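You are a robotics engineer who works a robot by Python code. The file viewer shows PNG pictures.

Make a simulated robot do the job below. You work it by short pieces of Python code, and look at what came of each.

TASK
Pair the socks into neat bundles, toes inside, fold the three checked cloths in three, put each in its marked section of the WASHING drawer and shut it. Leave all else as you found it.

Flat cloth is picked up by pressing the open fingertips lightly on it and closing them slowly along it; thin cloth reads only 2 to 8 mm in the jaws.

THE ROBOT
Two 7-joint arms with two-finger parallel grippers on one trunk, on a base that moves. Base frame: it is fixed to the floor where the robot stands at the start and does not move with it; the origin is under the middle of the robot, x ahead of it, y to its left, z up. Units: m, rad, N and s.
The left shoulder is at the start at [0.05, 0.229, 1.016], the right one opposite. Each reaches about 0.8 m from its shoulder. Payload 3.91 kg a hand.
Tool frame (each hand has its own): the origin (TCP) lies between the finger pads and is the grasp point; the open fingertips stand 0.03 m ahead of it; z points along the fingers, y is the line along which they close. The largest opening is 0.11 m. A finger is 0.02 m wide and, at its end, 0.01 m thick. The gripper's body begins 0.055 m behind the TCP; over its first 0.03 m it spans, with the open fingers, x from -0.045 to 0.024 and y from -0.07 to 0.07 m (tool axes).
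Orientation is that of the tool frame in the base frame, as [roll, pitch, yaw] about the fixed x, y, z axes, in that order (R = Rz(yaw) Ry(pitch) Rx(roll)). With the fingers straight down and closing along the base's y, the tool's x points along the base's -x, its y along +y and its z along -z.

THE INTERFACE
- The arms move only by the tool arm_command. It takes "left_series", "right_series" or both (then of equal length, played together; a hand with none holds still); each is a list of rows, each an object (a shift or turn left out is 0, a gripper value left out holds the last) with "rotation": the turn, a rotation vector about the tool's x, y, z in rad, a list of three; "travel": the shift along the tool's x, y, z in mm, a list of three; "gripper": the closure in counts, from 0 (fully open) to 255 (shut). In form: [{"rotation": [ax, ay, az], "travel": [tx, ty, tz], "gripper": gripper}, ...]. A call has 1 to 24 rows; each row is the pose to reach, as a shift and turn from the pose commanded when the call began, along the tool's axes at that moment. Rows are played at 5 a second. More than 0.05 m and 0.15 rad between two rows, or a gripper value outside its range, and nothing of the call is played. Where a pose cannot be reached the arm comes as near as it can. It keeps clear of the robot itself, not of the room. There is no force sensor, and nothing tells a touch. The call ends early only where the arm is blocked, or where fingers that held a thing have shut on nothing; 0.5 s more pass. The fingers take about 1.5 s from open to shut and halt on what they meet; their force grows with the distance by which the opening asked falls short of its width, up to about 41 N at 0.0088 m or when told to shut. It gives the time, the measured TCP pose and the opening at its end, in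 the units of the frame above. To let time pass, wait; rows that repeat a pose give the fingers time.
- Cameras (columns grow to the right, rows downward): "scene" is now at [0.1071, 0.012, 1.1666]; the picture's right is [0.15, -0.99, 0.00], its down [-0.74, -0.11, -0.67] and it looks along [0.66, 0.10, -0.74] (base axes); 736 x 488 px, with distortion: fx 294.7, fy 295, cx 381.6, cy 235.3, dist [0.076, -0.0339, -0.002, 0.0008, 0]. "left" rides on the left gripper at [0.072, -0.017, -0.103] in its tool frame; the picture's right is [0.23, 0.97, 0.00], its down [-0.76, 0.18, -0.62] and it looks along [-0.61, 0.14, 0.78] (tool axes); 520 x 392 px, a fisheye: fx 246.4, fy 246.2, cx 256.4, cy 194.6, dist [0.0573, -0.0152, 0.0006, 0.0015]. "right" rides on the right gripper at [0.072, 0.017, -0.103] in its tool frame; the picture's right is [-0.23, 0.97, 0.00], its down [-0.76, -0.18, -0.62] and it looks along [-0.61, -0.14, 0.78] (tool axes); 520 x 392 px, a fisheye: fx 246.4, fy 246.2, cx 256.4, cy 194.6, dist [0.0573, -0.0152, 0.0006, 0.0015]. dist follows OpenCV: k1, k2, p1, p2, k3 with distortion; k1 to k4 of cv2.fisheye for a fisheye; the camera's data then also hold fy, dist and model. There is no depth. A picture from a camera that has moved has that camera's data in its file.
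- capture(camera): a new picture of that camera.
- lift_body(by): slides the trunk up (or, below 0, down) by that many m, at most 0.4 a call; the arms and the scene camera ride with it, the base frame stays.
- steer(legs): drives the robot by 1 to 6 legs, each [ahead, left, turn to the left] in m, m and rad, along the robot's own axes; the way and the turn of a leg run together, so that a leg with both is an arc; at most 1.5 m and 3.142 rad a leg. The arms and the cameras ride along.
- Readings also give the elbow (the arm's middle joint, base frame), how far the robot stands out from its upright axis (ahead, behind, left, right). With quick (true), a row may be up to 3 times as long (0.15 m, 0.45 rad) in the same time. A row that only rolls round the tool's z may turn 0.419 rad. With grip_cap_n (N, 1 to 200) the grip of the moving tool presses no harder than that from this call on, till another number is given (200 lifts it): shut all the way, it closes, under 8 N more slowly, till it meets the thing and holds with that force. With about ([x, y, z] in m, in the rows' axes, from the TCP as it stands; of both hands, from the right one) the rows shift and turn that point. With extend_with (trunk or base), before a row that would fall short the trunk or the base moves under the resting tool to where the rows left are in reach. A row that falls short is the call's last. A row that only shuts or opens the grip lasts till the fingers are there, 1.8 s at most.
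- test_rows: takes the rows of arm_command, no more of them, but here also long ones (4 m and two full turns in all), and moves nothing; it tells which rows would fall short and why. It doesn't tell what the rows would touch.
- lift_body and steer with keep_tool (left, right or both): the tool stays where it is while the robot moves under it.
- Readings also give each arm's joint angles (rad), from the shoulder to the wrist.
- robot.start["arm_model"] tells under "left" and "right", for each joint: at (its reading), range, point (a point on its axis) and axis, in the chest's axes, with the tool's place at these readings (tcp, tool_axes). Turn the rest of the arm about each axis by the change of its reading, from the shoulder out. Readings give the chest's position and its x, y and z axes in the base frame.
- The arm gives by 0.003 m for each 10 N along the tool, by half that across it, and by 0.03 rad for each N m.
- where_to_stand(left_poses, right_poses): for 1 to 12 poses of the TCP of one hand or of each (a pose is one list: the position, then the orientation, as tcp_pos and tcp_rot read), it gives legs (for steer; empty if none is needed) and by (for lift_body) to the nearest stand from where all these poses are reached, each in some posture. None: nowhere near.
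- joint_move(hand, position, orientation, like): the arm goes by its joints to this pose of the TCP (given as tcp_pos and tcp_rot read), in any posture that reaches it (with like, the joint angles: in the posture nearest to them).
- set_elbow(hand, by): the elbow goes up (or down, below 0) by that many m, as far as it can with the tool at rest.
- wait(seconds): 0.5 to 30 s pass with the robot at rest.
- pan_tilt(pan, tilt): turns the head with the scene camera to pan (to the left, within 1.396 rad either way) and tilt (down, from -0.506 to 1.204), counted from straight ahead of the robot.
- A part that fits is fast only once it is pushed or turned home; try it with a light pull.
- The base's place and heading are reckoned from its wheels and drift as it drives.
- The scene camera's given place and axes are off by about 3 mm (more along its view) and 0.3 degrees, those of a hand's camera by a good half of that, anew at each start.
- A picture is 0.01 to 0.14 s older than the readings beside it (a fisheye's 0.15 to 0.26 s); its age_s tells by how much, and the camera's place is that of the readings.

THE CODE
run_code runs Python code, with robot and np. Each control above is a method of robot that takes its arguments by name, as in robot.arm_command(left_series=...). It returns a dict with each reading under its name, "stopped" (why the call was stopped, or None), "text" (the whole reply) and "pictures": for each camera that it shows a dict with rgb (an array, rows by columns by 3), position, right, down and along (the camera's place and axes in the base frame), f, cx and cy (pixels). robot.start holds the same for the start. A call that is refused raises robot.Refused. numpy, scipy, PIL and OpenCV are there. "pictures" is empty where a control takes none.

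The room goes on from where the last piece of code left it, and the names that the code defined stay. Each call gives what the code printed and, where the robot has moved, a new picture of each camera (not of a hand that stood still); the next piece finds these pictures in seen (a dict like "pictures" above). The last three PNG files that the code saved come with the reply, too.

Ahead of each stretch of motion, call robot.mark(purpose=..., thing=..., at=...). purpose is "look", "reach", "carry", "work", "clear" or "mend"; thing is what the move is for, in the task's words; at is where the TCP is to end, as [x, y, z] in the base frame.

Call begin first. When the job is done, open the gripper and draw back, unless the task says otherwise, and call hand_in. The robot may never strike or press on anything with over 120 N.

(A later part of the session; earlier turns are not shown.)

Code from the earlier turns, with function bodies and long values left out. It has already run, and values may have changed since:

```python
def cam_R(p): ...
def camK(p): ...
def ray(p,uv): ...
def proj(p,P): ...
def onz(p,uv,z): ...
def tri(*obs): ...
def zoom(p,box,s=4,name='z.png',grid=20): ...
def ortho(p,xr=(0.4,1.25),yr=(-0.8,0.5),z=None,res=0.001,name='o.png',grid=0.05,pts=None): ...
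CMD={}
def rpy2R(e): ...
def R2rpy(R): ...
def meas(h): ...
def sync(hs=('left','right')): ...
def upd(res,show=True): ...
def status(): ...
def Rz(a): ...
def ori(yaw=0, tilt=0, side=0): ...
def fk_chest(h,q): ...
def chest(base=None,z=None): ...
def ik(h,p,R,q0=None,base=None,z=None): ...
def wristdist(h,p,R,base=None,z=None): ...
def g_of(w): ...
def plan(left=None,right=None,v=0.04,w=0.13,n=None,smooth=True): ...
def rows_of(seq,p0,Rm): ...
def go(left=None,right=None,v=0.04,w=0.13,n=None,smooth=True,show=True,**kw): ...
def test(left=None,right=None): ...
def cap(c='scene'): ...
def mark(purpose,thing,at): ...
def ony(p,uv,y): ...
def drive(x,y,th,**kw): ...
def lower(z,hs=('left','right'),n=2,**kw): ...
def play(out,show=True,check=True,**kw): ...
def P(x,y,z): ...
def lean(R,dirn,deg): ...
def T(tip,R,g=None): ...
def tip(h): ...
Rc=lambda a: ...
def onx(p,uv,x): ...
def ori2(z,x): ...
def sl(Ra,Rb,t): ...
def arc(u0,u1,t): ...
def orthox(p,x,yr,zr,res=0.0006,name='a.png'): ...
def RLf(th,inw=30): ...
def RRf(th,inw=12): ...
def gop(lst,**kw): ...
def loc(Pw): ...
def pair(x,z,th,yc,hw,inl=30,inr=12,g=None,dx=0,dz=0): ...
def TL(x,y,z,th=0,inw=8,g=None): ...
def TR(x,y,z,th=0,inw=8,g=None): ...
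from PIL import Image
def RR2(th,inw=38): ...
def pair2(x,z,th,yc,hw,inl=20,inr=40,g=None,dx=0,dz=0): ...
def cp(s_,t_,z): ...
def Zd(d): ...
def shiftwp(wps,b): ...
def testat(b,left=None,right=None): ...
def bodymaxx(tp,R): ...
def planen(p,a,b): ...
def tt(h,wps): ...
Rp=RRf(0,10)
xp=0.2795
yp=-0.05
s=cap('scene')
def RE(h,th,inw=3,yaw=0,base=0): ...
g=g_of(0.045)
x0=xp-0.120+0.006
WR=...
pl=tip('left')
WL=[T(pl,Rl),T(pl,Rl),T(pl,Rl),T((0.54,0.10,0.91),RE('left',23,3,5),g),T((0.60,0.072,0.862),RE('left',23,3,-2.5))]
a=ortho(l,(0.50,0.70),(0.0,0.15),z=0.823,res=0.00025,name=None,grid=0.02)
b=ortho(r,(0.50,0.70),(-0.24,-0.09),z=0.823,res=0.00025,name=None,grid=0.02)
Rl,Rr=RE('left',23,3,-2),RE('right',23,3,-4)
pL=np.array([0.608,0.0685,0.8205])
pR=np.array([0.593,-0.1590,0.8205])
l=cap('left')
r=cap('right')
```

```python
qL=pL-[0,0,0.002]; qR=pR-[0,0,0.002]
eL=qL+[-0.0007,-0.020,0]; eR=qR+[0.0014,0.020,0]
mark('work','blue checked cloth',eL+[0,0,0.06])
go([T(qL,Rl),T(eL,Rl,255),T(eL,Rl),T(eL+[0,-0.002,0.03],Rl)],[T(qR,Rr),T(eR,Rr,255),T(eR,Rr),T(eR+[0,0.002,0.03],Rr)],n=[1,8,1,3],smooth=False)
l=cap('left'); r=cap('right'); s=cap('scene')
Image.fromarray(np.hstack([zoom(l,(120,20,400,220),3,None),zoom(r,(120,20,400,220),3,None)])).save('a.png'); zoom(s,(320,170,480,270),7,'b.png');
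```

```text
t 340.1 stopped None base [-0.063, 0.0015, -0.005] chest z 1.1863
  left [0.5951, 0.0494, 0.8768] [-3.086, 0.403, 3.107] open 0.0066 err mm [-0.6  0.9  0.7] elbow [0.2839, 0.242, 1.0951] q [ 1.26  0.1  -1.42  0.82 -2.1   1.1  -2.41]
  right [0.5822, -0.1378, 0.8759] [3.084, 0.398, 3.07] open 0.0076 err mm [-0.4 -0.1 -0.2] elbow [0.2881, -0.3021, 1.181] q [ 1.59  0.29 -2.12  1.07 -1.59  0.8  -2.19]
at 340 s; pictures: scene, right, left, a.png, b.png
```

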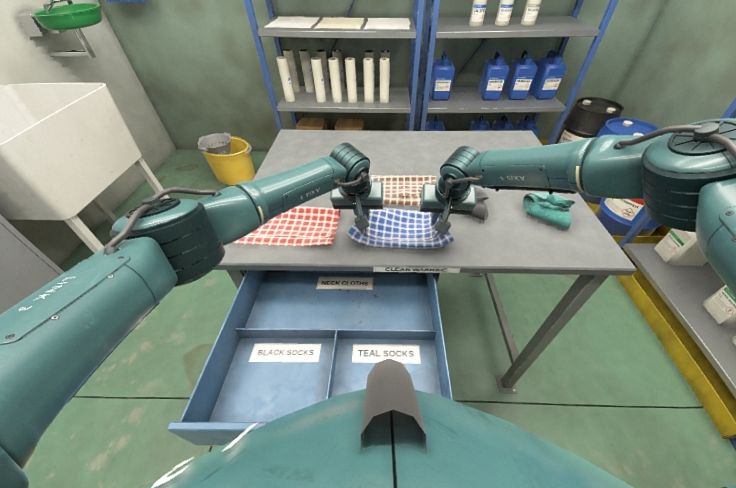

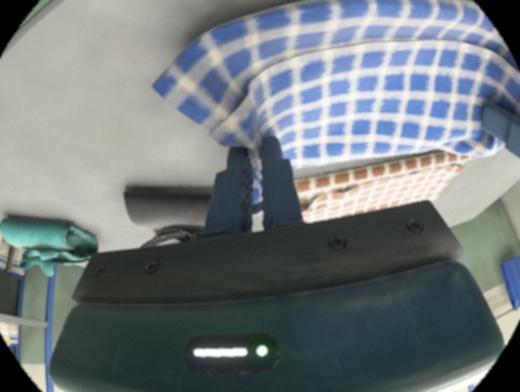

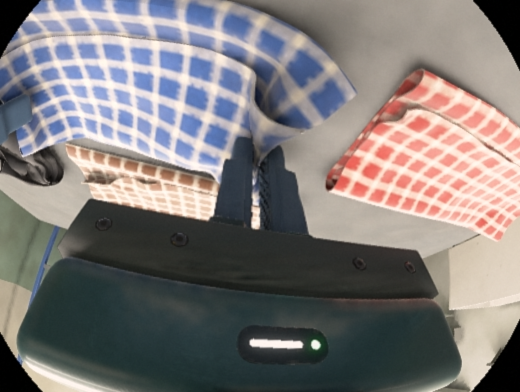

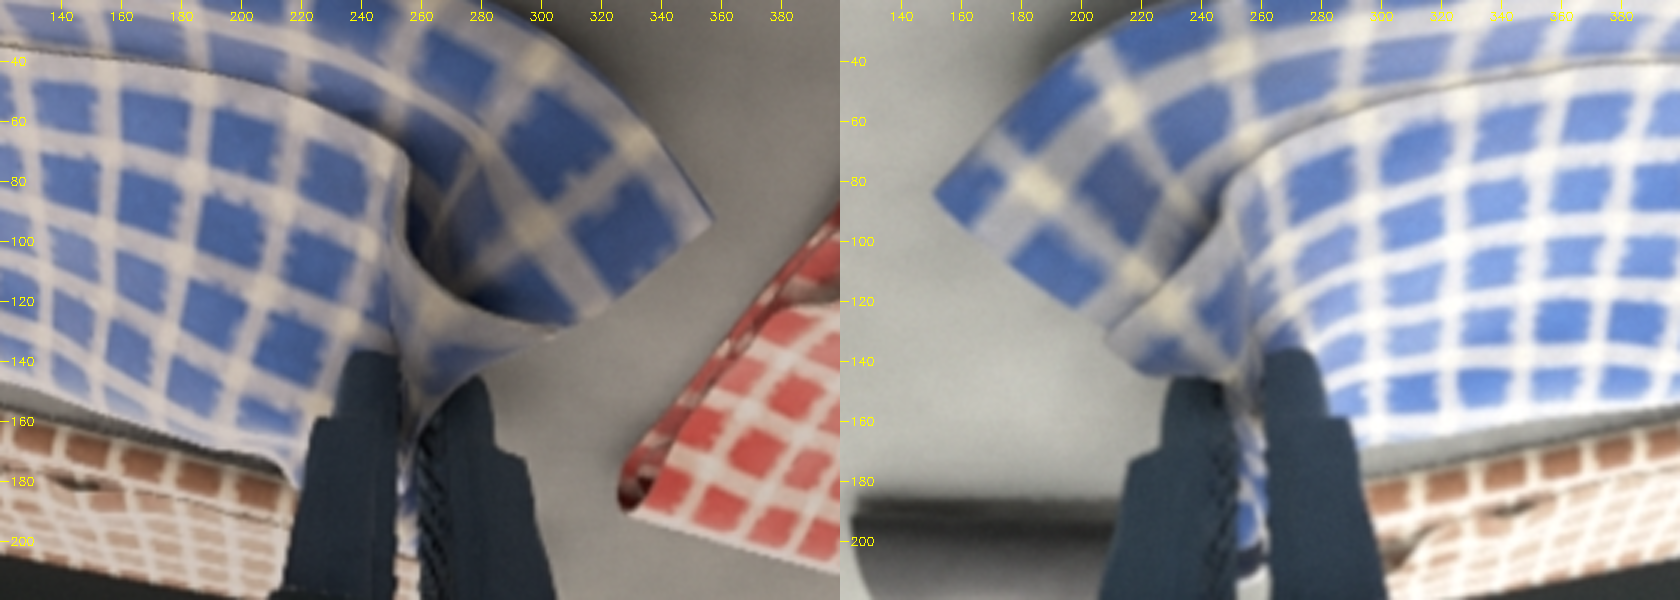

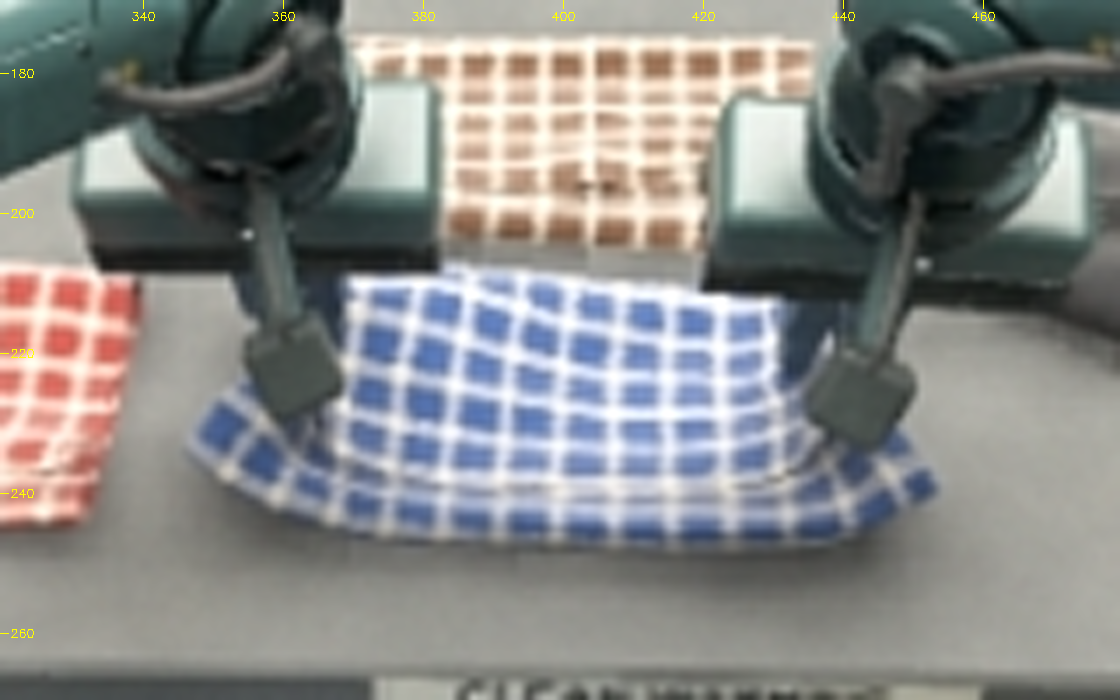

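```python
def ends(x,y,z,hw,th=23,yaw=0,inw=3,g=None,base=0):
    e=Zd(yaw)@np.array([0,hw,0]); c=np.array([x,y,z])
    return T(c+e,RE('left',th,inw,yaw,base),g),T(c-e,RE('right',th,inw,yaw,base),g)
print(tip('left'),tip('right'))
lst=[ends(0.585,-0.038,0.895,0.088,23,-3),ends(0.49,0.04,0.905,0.087,21,-2),ends(0.418,0.098,0.86,0.087,18,-0.7)]
mark('carry','blue checked cloth',lst[-1][0][0])
gop(lst,v=0.025)
l=cap('left'); r=cap('right'); s=cap('scene'); zoom(s,(230,220,460,370),5,'b.png');
```

```text
[0.6073 0.0465 0.8485] [ 0.5944 -0.137   0.8485]
t 342.9 stopped None base [-0.063, 0.0015, -0.005] chest z 1.187
  left [0.4089, 0.1876, 0.8889] [-3.084, 0.316, 3.131] open 0.0066 err mm [-0.9  0.9  0.4] elbow [0.1872, 0.45, 1.0968] q [ 1.13  0.85 -1.42  1.92 -2.15  1.29 -2.06]
  right [0.4069, 0.0106, 0.889] [3.091, 0.319, 3.128] open 0.0076 err mm [-0.8  1.1  0.5] elbow [0.294, -0.249, 1.2261] q [ 1.73  0.12 -2.15  1.65 -1.81  0.95 -1.48]
at 343 s; pictures: scene, right, left, b.png
```

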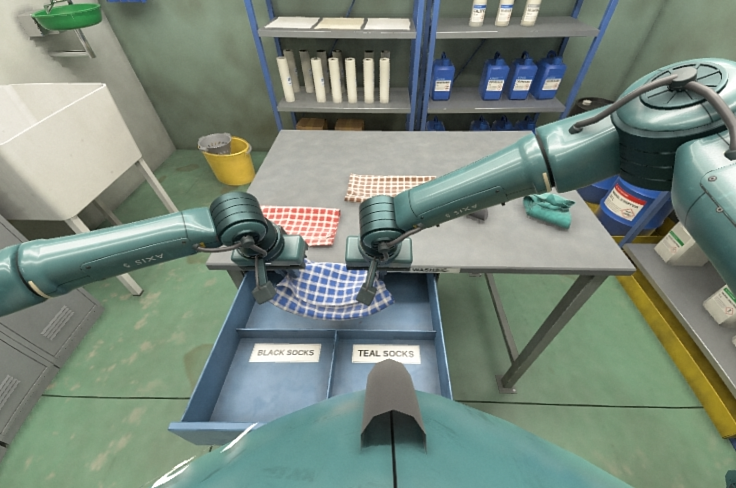

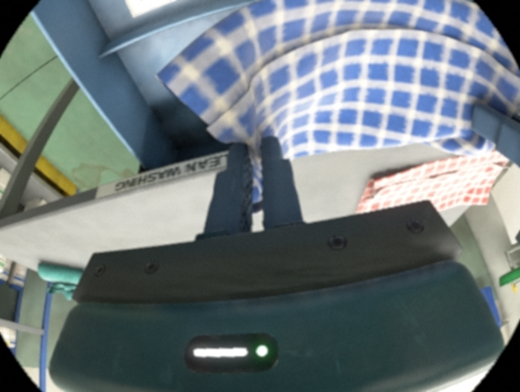

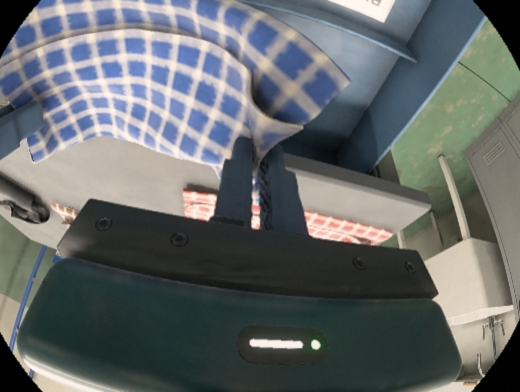

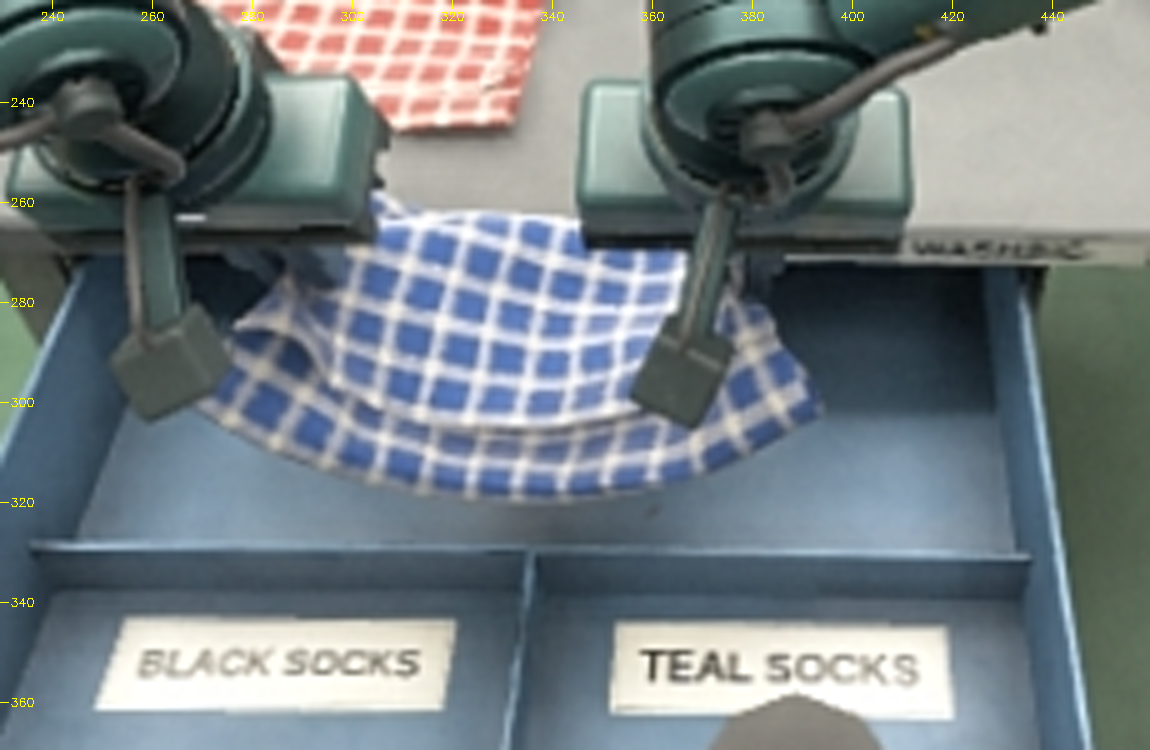

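```python
Image.fromarray(np.vstack([zoom(l,(0,0,300,200),4,None)])).save('a.png'); zoom(r,(220,0,520,200),4,'b.png')
def curvetri(p,pts,q,cur):
    cur=np.array(cur,float); t=np.linspace(0,len(cur)-1,200); C=np.c_[np.interp(t,range(len(cur)),cur[:,0]),np.interp(t,range(len(cur)),cur[:,1])]
    for uv in pts:
        res=[tri((p,uv),(q,c)) for c in C]; b=min(res,key=lambda e:e[1][0]); print(uv,b)
curvetri(l,[(110,134),(140,139)],s,[(305,262.5),(330,262),(345,263.5)])
curvetri(l,[(120,32),(170,37)],s,[(300,299.5),(315,304),(331,305.5),(350,304),(360,302)])
curvetri(r,[(200,37),(230,15)],s,[(300,315),(320,319),(335,320),(360,317),(380,309),(394,301)])
```

```text
(110, 134) (array([0.4458, 0.0762, 0.8523]), [0.0077, 0.0077])
(140, 139) (array([0.4774, 0.0819, 0.8195]), [0.0044, 0.0044])
(120, 32) (array([0.3627, 0.0932, 0.837 ]), [0.0, 0.0])
(170, 37) (array([0.3591, 0.1293, 0.8481]), [0.0003, 0.0003])
(200, 37) (array([0.3376, 0.0055, 0.8623]), [0.0001, 0.0001])
(230, 15) (array([0.3332, 0.0194, 0.8592]), [0.0001, 0.0001])
at 343 s; pictures: a.png, b.png
```

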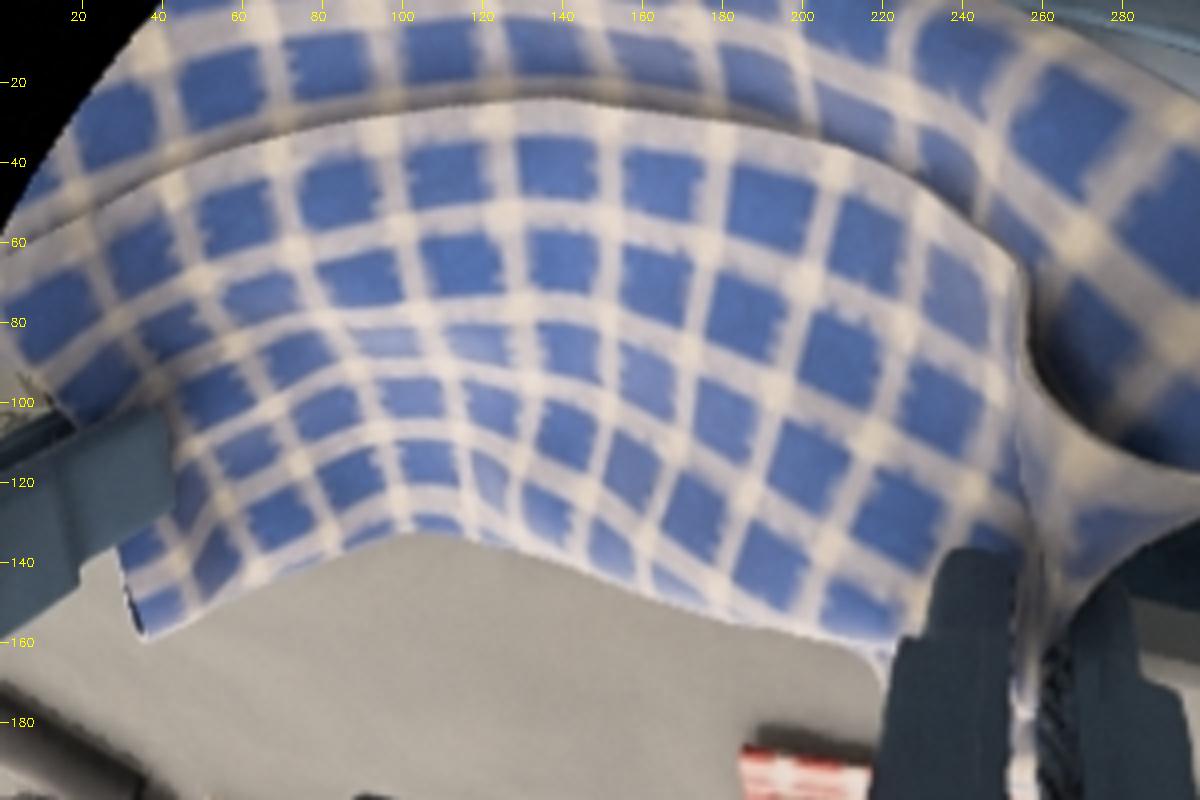

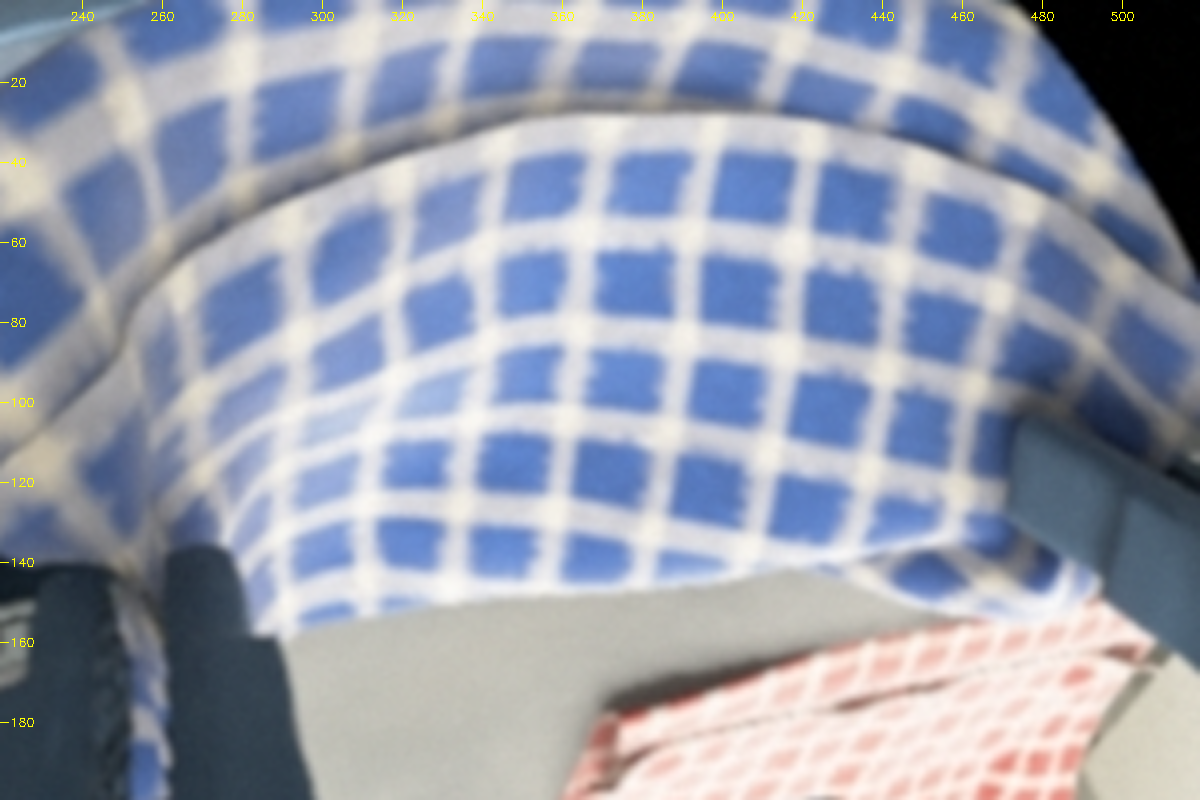

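```python
lst=[ends(0.413,0.098,0.83,0.088,18,-0.7),ends(0.420,0.098,0.797,0.089,18,-0.7),ends(0.447,0.098,0.772,0.089,18,-0.7),ends(0.452,0.098,0.74,0.089,18,-0.7),ends(0.452,0.098,0.714,0.092,18,-0.7)]
mark('carry','blue checked cloth',lst[-1][0][0])
gop(lst,v=0.016)
l=cap('left'); r=cap('right'); s=cap('scene'); zoom(s,(230,240,460,370),5,'b.png');
```

```text
t 346.0 stopped None base [-0.063, 0.0015, -0.005] chest z 1.187
  left [0.4435, 0.192, 0.7429] [-3.084, 0.316, 3.131] open 0.0066 err mm [-0.4  0.3  0.4] elbow [0.195, 0.4061, 1.039] q [ 0.94  0.67 -1.51  1.48 -2.29  0.97 -2.17]
  right [0.4418, 0.0049, 0.743] [3.089, 0.319, 3.127] open 0.0076 err mm [0.2 0.3 0.5] elbow [0.287, -0.2192, 1.111] q [ 1.36  0.02 -2.22  1.2  -1.96  0.78 -1.62]
at 346 s; pictures: scene, right, left, b.png
```

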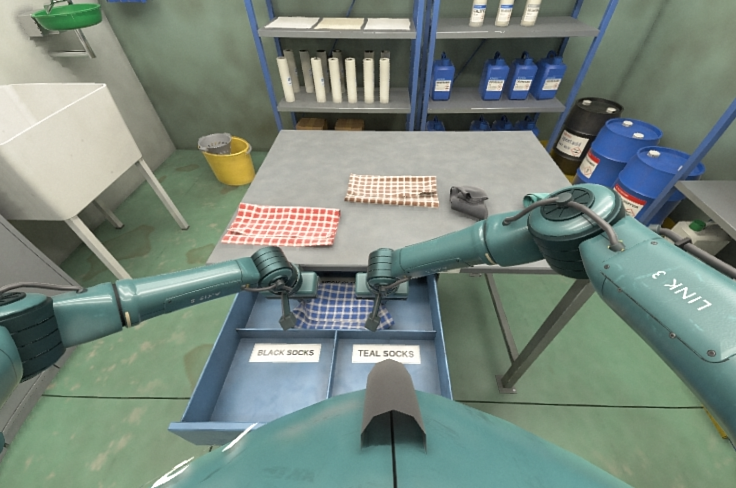

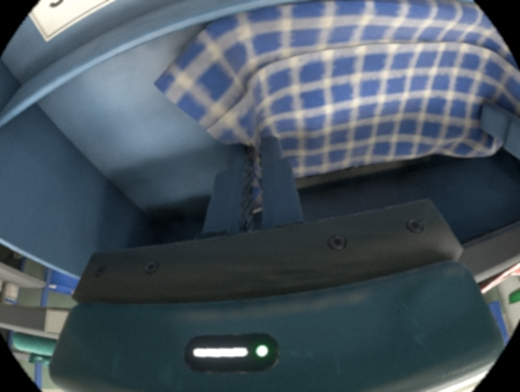

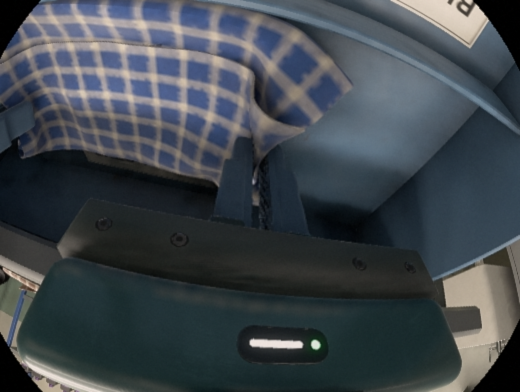

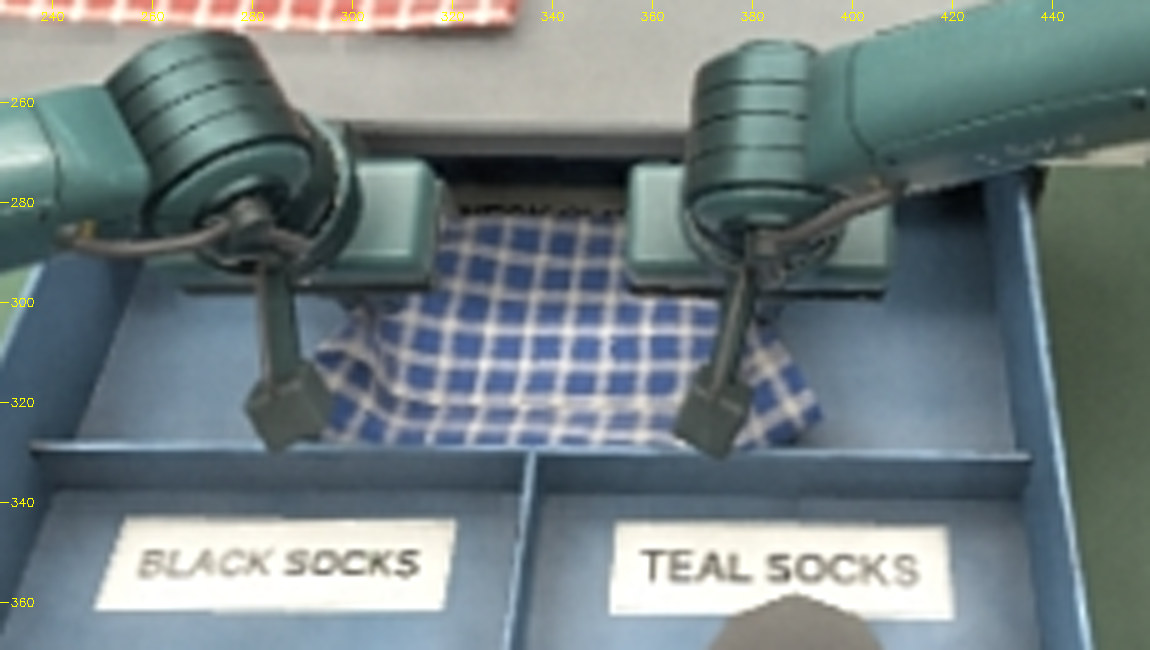

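```python
lst=[ends(0.452,0.098,0.713,0.113,18,-0.7,g=g_of(0.045)),ends(0.452,0.098,0.712,0.139,18,-0.7,inw=0,g=g_of(0.026)),ends(0.44,0.098,0.775,0.137,18,-0.7,inw=0,g=g_of(0.035)),ends(0.45,0.105,0.885,0.122,20,-1,g=g_of(0.045))]
mark('clear','blue checked cloth',lst[-1][0][0])
gop(lst,v=[0.015,0.012,0.03,0.04],n=[4,0,0,0])
l=cap('left'); r=cap('right'); s=cap('scene'); zoom(s,(230,240,460,370),5,'b.png');
```

```text
t 349.2 stopped None base [-0.063, 0.0015, -0.005] chest z 1.1861
  left [0.4417, 0.2296, 0.914] [-3.089, 0.351, 3.122] open 0.0452 err mm [-0.2  0.9  0.8] elbow [0.1771, 0.464, 1.114] q [ 1.19  0.92 -1.38  1.84 -2.07  1.26 -2.22]
  right [0.4376, -0.0182, 0.9147] [3.088, 0.352, 3.129] open 0.0449 err mm [0.  0.2 1.5] elbow [0.2889, -0.285, 1.224] q [ 1.73  0.24 -2.07  1.64 -1.83  1.   -1.61]
at 349 s; pictures: scene, right, left, b.png
```

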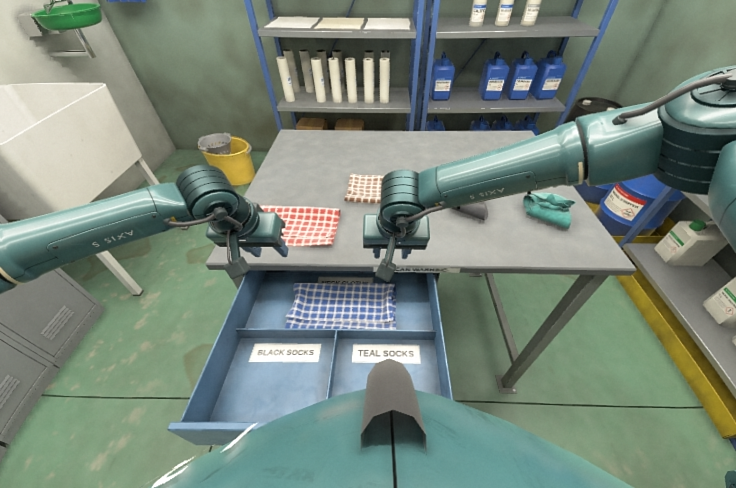

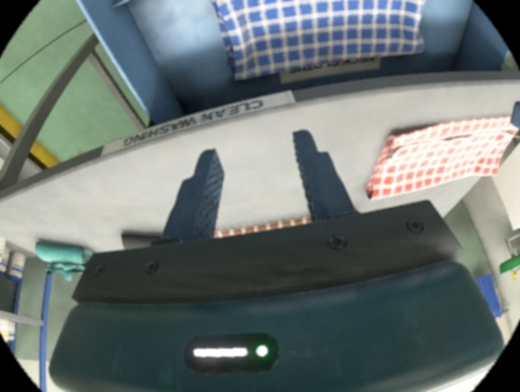

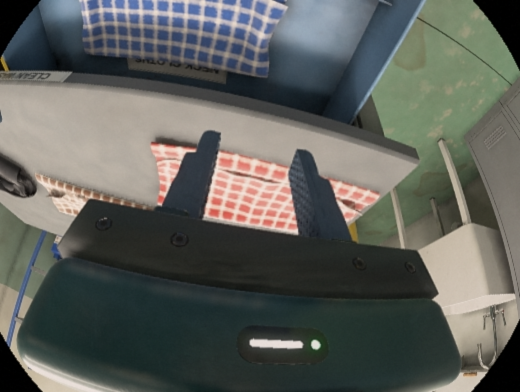

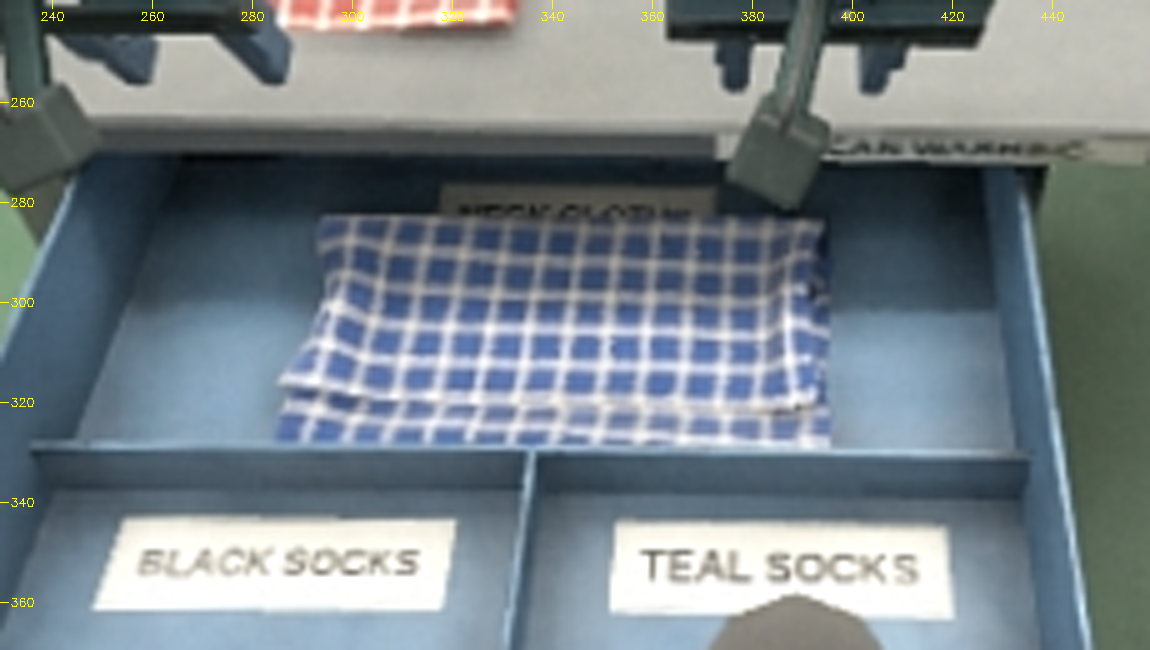

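```python
ortho(s,(0.33,0.58),(-0.14,0.34),z=0.71,res=0.0005,name='a.png',grid=0.02)
mark('reach','red checked cloth',(0.44,0.40,0.914))
res=drive(-0.068,0.175,0.0)
s=cap('scene'); ortho(s,(0.45,0.9),(-0.05,0.48),z=0.823,res=0.0006,name='o.png',grid=0.02);
```

```text
t 351.4 stopped None base [-0.0651, 0.1728, 0.006] chest z 1.1863
  left [0.4363, 0.4041, 0.9135] [-3.089, 0.351, 3.129] open 0.0452 err mm [0. 0. 0.] elbow [0.17, 0.637, 1.1139] q [ 1.19  0.92 -1.38  1.84 -2.07  1.26 -2.22]
  right [0.4338, 0.1564, 0.9137] [3.087, 0.353, 3.134] open 0.0449 err mm [0. 0. 0.] elbow [0.2872, -0.1109, 1.224] q [ 1.73  0.24 -2.07  1.64 -1.83  1.   -1.61]
at 351 s; pictures: scene, right, left, a.png, o.png
```

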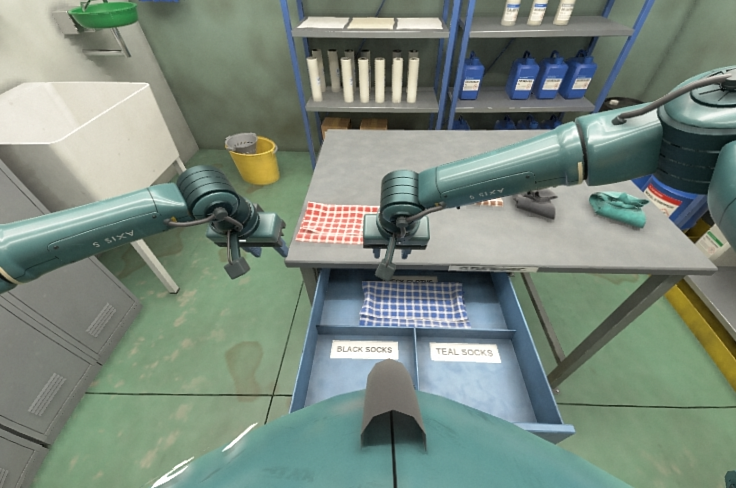

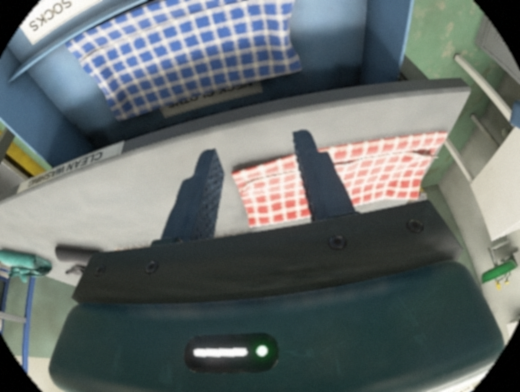

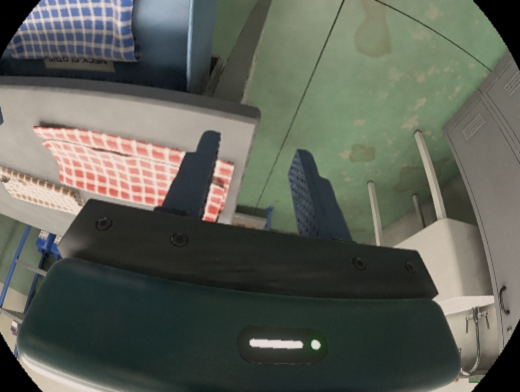

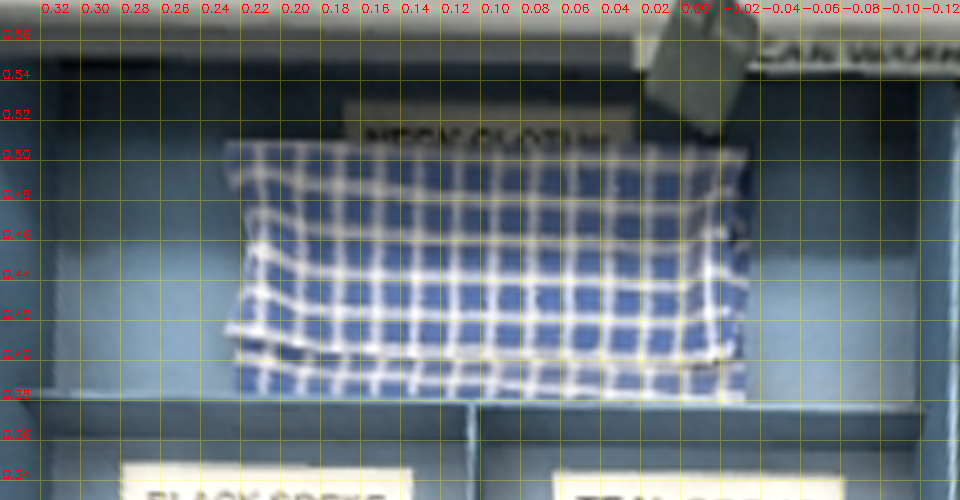

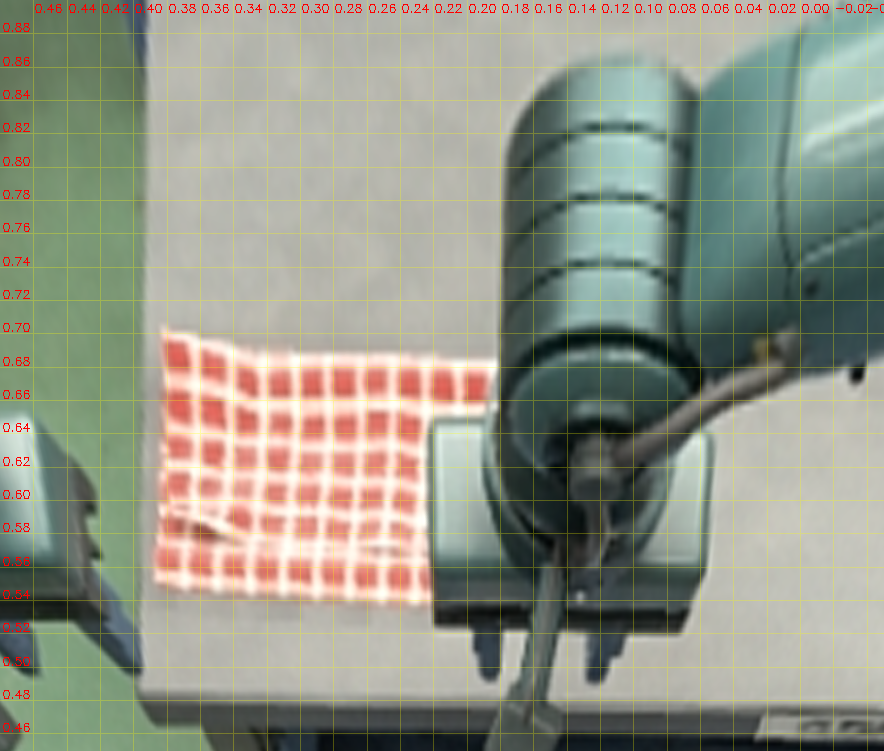

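```python
Rl,Rr=RE('left',25,3,-1),RE('right',25,3,-3)
mark('reach','red checked cloth',(0.60,0.367,0.89))
go([T((0.55,0.378,0.885),Rl),T((0.618,0.366,0.858),Rl)],[T((0.54,0.143,0.885),Rr),T((0.603,0.135,0.858),Rr)],v=0.035)
l=cap('left'); r=cap('right')
a=ortho(l,(0.52,0.72),(0.28,0.43),z=0.821,res=0.00025,name=None,grid=0.02); b=ortho(r,(0.52,0.72),(0.06,0.21),z=0.821,res=0.00025,name=None,grid=0.02)
Image.fromarray(np.hstack([a[:800,:600],b[:800,:600]])).save('a.png')
```

```text
t 353.8 stopped None base [-0.0651, 0.1731, 0.006] chest z 1.1863
  left [0.6048, 0.3681, 0.8849] [-3.091, 0.435, 3.128] open 0.0452 err mm [-0.6  0.3 -0.3] elbow [0.2581, 0.5111, 1.097] q [ 1.25  0.42 -1.37  0.96 -2.04  1.05 -2.58]
  right [0.5904, 0.1334, 0.885] [3.093, 0.438, 3.091] open 0.0449 err mm [ 0.1 -0.7 -0.2] elbow [0.2929, -0.0539, 1.1589] q [ 1.51  0.06 -2.    0.85 -1.68  0.9  -2.15]
at 354 s; pictures: scene, right, left, a.png
```

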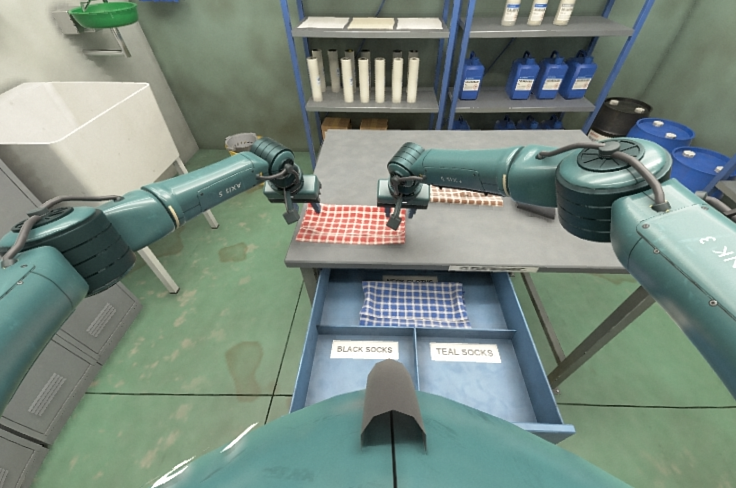

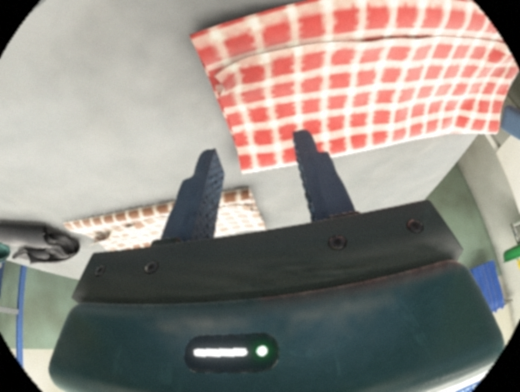

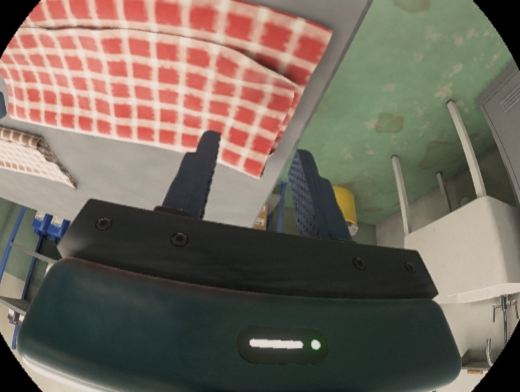

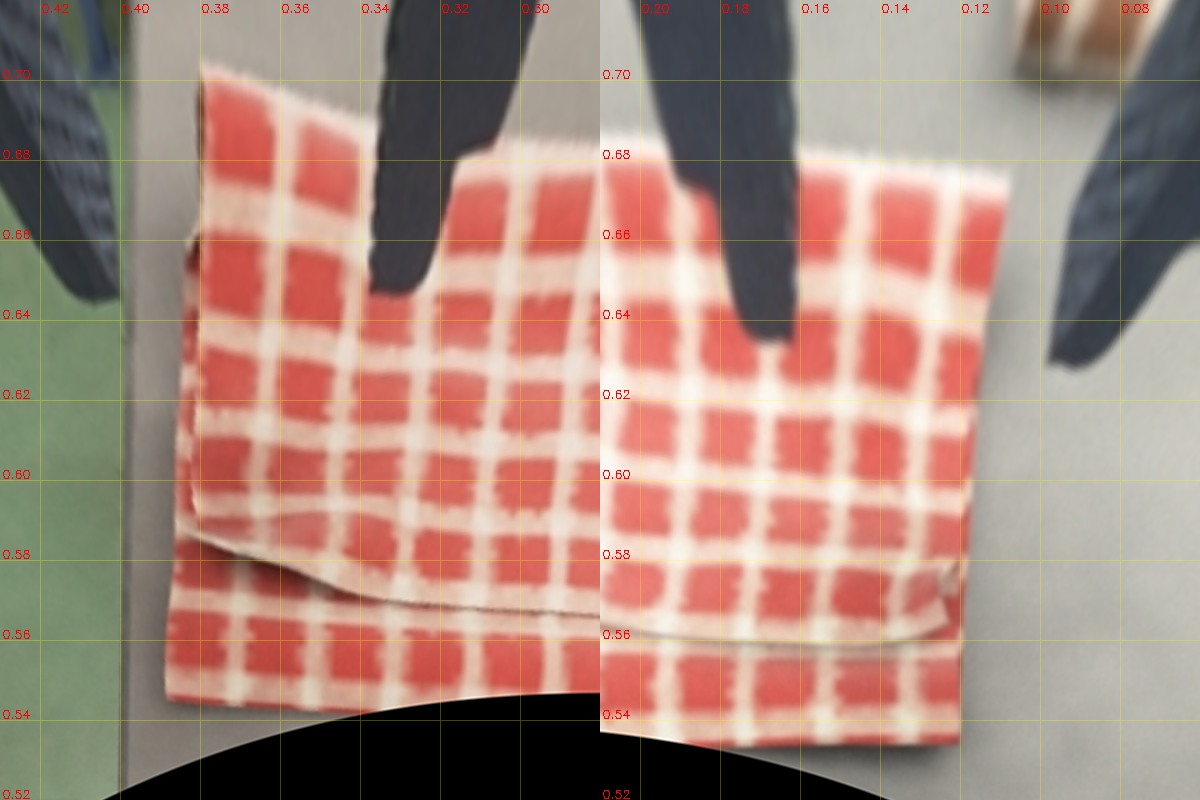

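```python
Rl,Rr=RE('left',25,3,-2.5),RE('right',25,3,-4)
qL=np.array([0.624,0.3665,0.819]); qR=np.array([0.612,0.135,0.8188])
mark('reach','red checked cloth',qL-0.03*Rl[:,2])
go([T(qL+[0,0,0.010],Rl),T(qL,Rl)],[T(qR+[0,0,0.010],Rr),T(qR,Rr)],v=[0.015,0.004])
eL=qL+[-0.0009,-0.020,0]; eR=qR+[0.0014,0.020,0]
gv=[meas(h)[0][2]-CMD[h][0][2] for h in ('left','right')]; print(gv)
if min(gv)>0.0015:
    mark('work','red checked cloth',eL+[0,0,0.06])
    go([T(eL,Rl,255),T(eL,Rl),T(eL+[0,-0.002,0.03],Rl)],[T(eR,Rr,255),T(eR,Rr),T(eR+[0,0.002,0.03],Rr)],n=[8,1,3],smooth=False)
l=cap('left'); r=cap('right'); s=cap('scene')
Image.fromarray(np.hstack([zoom(l,(120,20,400,220),3,None),zoom(r,(120,20,400,220),3,None)])).save('a.png'); zoom(s,(270,170,430,270),7,'b.png');
```

```text
t 355.3 stopped None base [-0.0651, 0.1731, 0.006] chest z 1.1865
  left [0.6106, 0.3684, 0.849] [-3.087, 0.438, 3.1] open 0.0452 err mm [-0.8 -0.2  2.8] elbow [0.259, 0.4941, 1.082] q [ 1.2   0.36 -1.38  0.82 -2.01  0.96 -2.68]
  right [0.5987, 0.1346, 0.8496] [3.09, 0.442, 3.073] open 0.0449 err mm [-0.6  0.3  3.6] elbow [0.2881, -0.0298, 1.1291] q [ 1.41 -0.02 -2.    0.66 -1.67  0.85 -2.22]
[np.float64(0.0028480282886143016), np.float64(0.0036480282886142135)]
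t 358.1 stopped None base [-0.0651, 0.1731, 0.006] chest z 1.1861
  left [0.609, 0.3463, 0.8755] [-3.091, 0.438, 3.094] open 0.0083 err mm [-1.5 -0.3 -0.7] elbow [0.264, 0.493, 1.094] q [ 1.24  0.36 -1.39  0.9  -2.03  1.02 -2.61]
  right [0.5999, 0.1563, 0.8758] [3.089, 0.434, 3.074] open 0.0069 err mm [-0.8 -0.  -0.2] elbow [0.289, -0.0169, 1.1411] q [ 1.45 -0.06 -1.97  0.65 -1.65  0.91 -2.22]
at 358 s; pictures: scene, right, left, a.png, b.png
```

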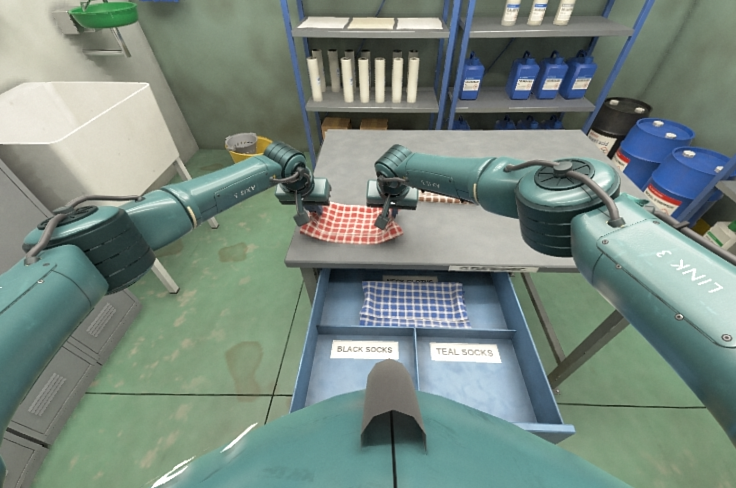

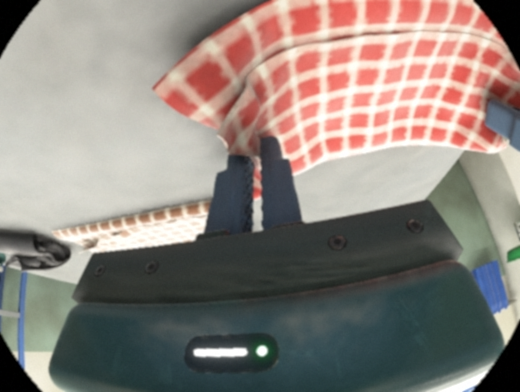

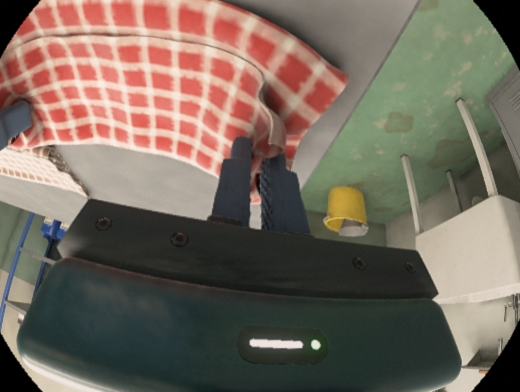

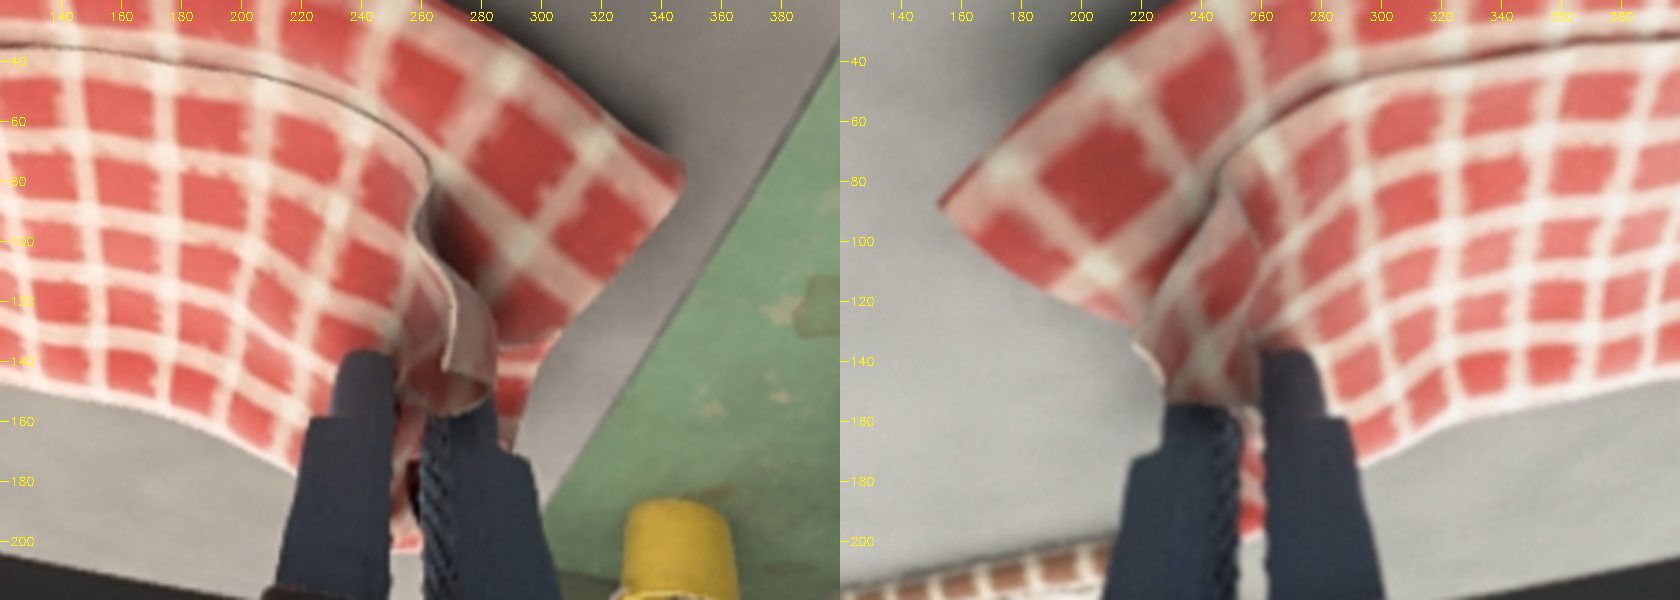

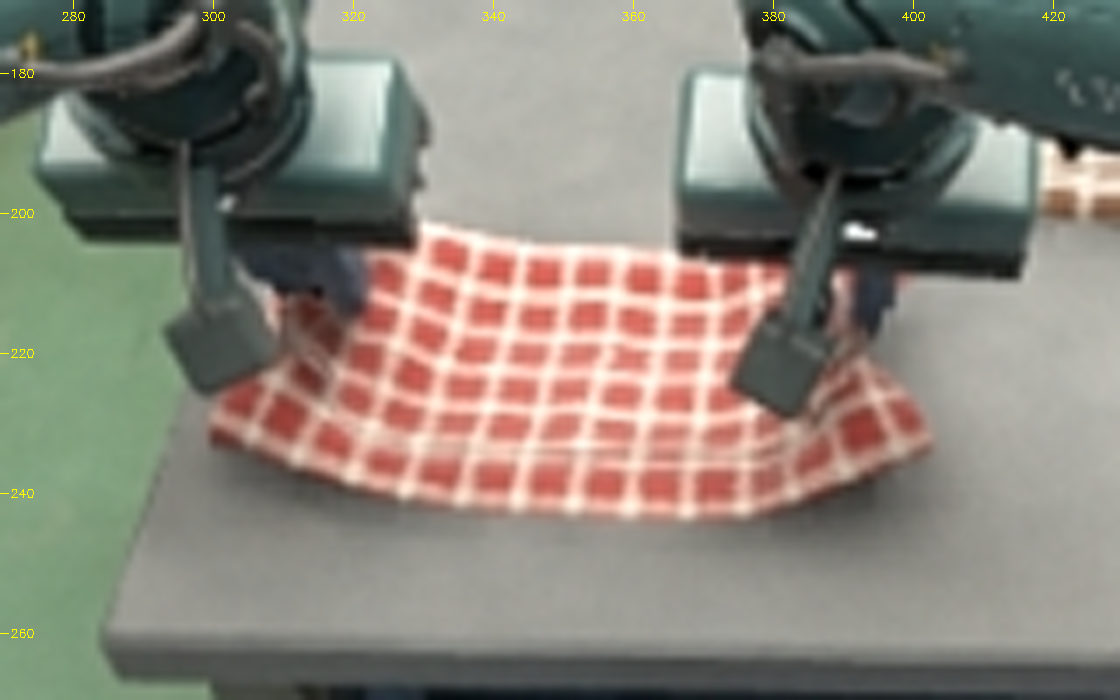

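```python
ortho(s,(0.30,0.58),(-0.14,0.34),z=0.71,res=0.0005,name='a.png',grid=0.02)
print(tip('left'),tip('right'))
lst=[ends(0.60,0.243,0.895,0.090,24,-3),ends(0.50,0.16,0.905,0.089,21,-2),ends(0.418,0.10,0.865,0.089,18,-0.7)]
mark('carry','red checked cloth',lst[-1][0][0])
gop(lst,v=0.025)
l=cap('left'); r=cap('right'); s=cap('scene'); zoom(s,(300,220,530,370),5,'b.png');
```

```text
[0.6231 0.3445 0.849 ] [0.6134 0.157  0.8488]
t 361.5 stopped None base [-0.0651, 0.1731, 0.006] chest z 1.1871
  left [0.4086, 0.1904, 0.893] [-3.084, 0.314, 3.126] open 0.0083 err mm [-1.2 -0.3 -0.5] elbow [0.2601, 0.489, 1.081] q [ 1.2   0.34 -1.49  1.69 -2.21  1.43 -1.82]
  right [0.4067, 0.0088, 0.8934] [3.087, 0.313, 3.124] open 0.0069 err mm [-0.9 -0.7 -0.1] elbow [0.2339, -0.238, 1.2182] q [ 1.74  0.69 -2.16  1.91 -1.95  0.94 -1.75]
at 362 s; pictures: scene, right, left, a.png, b.png
```

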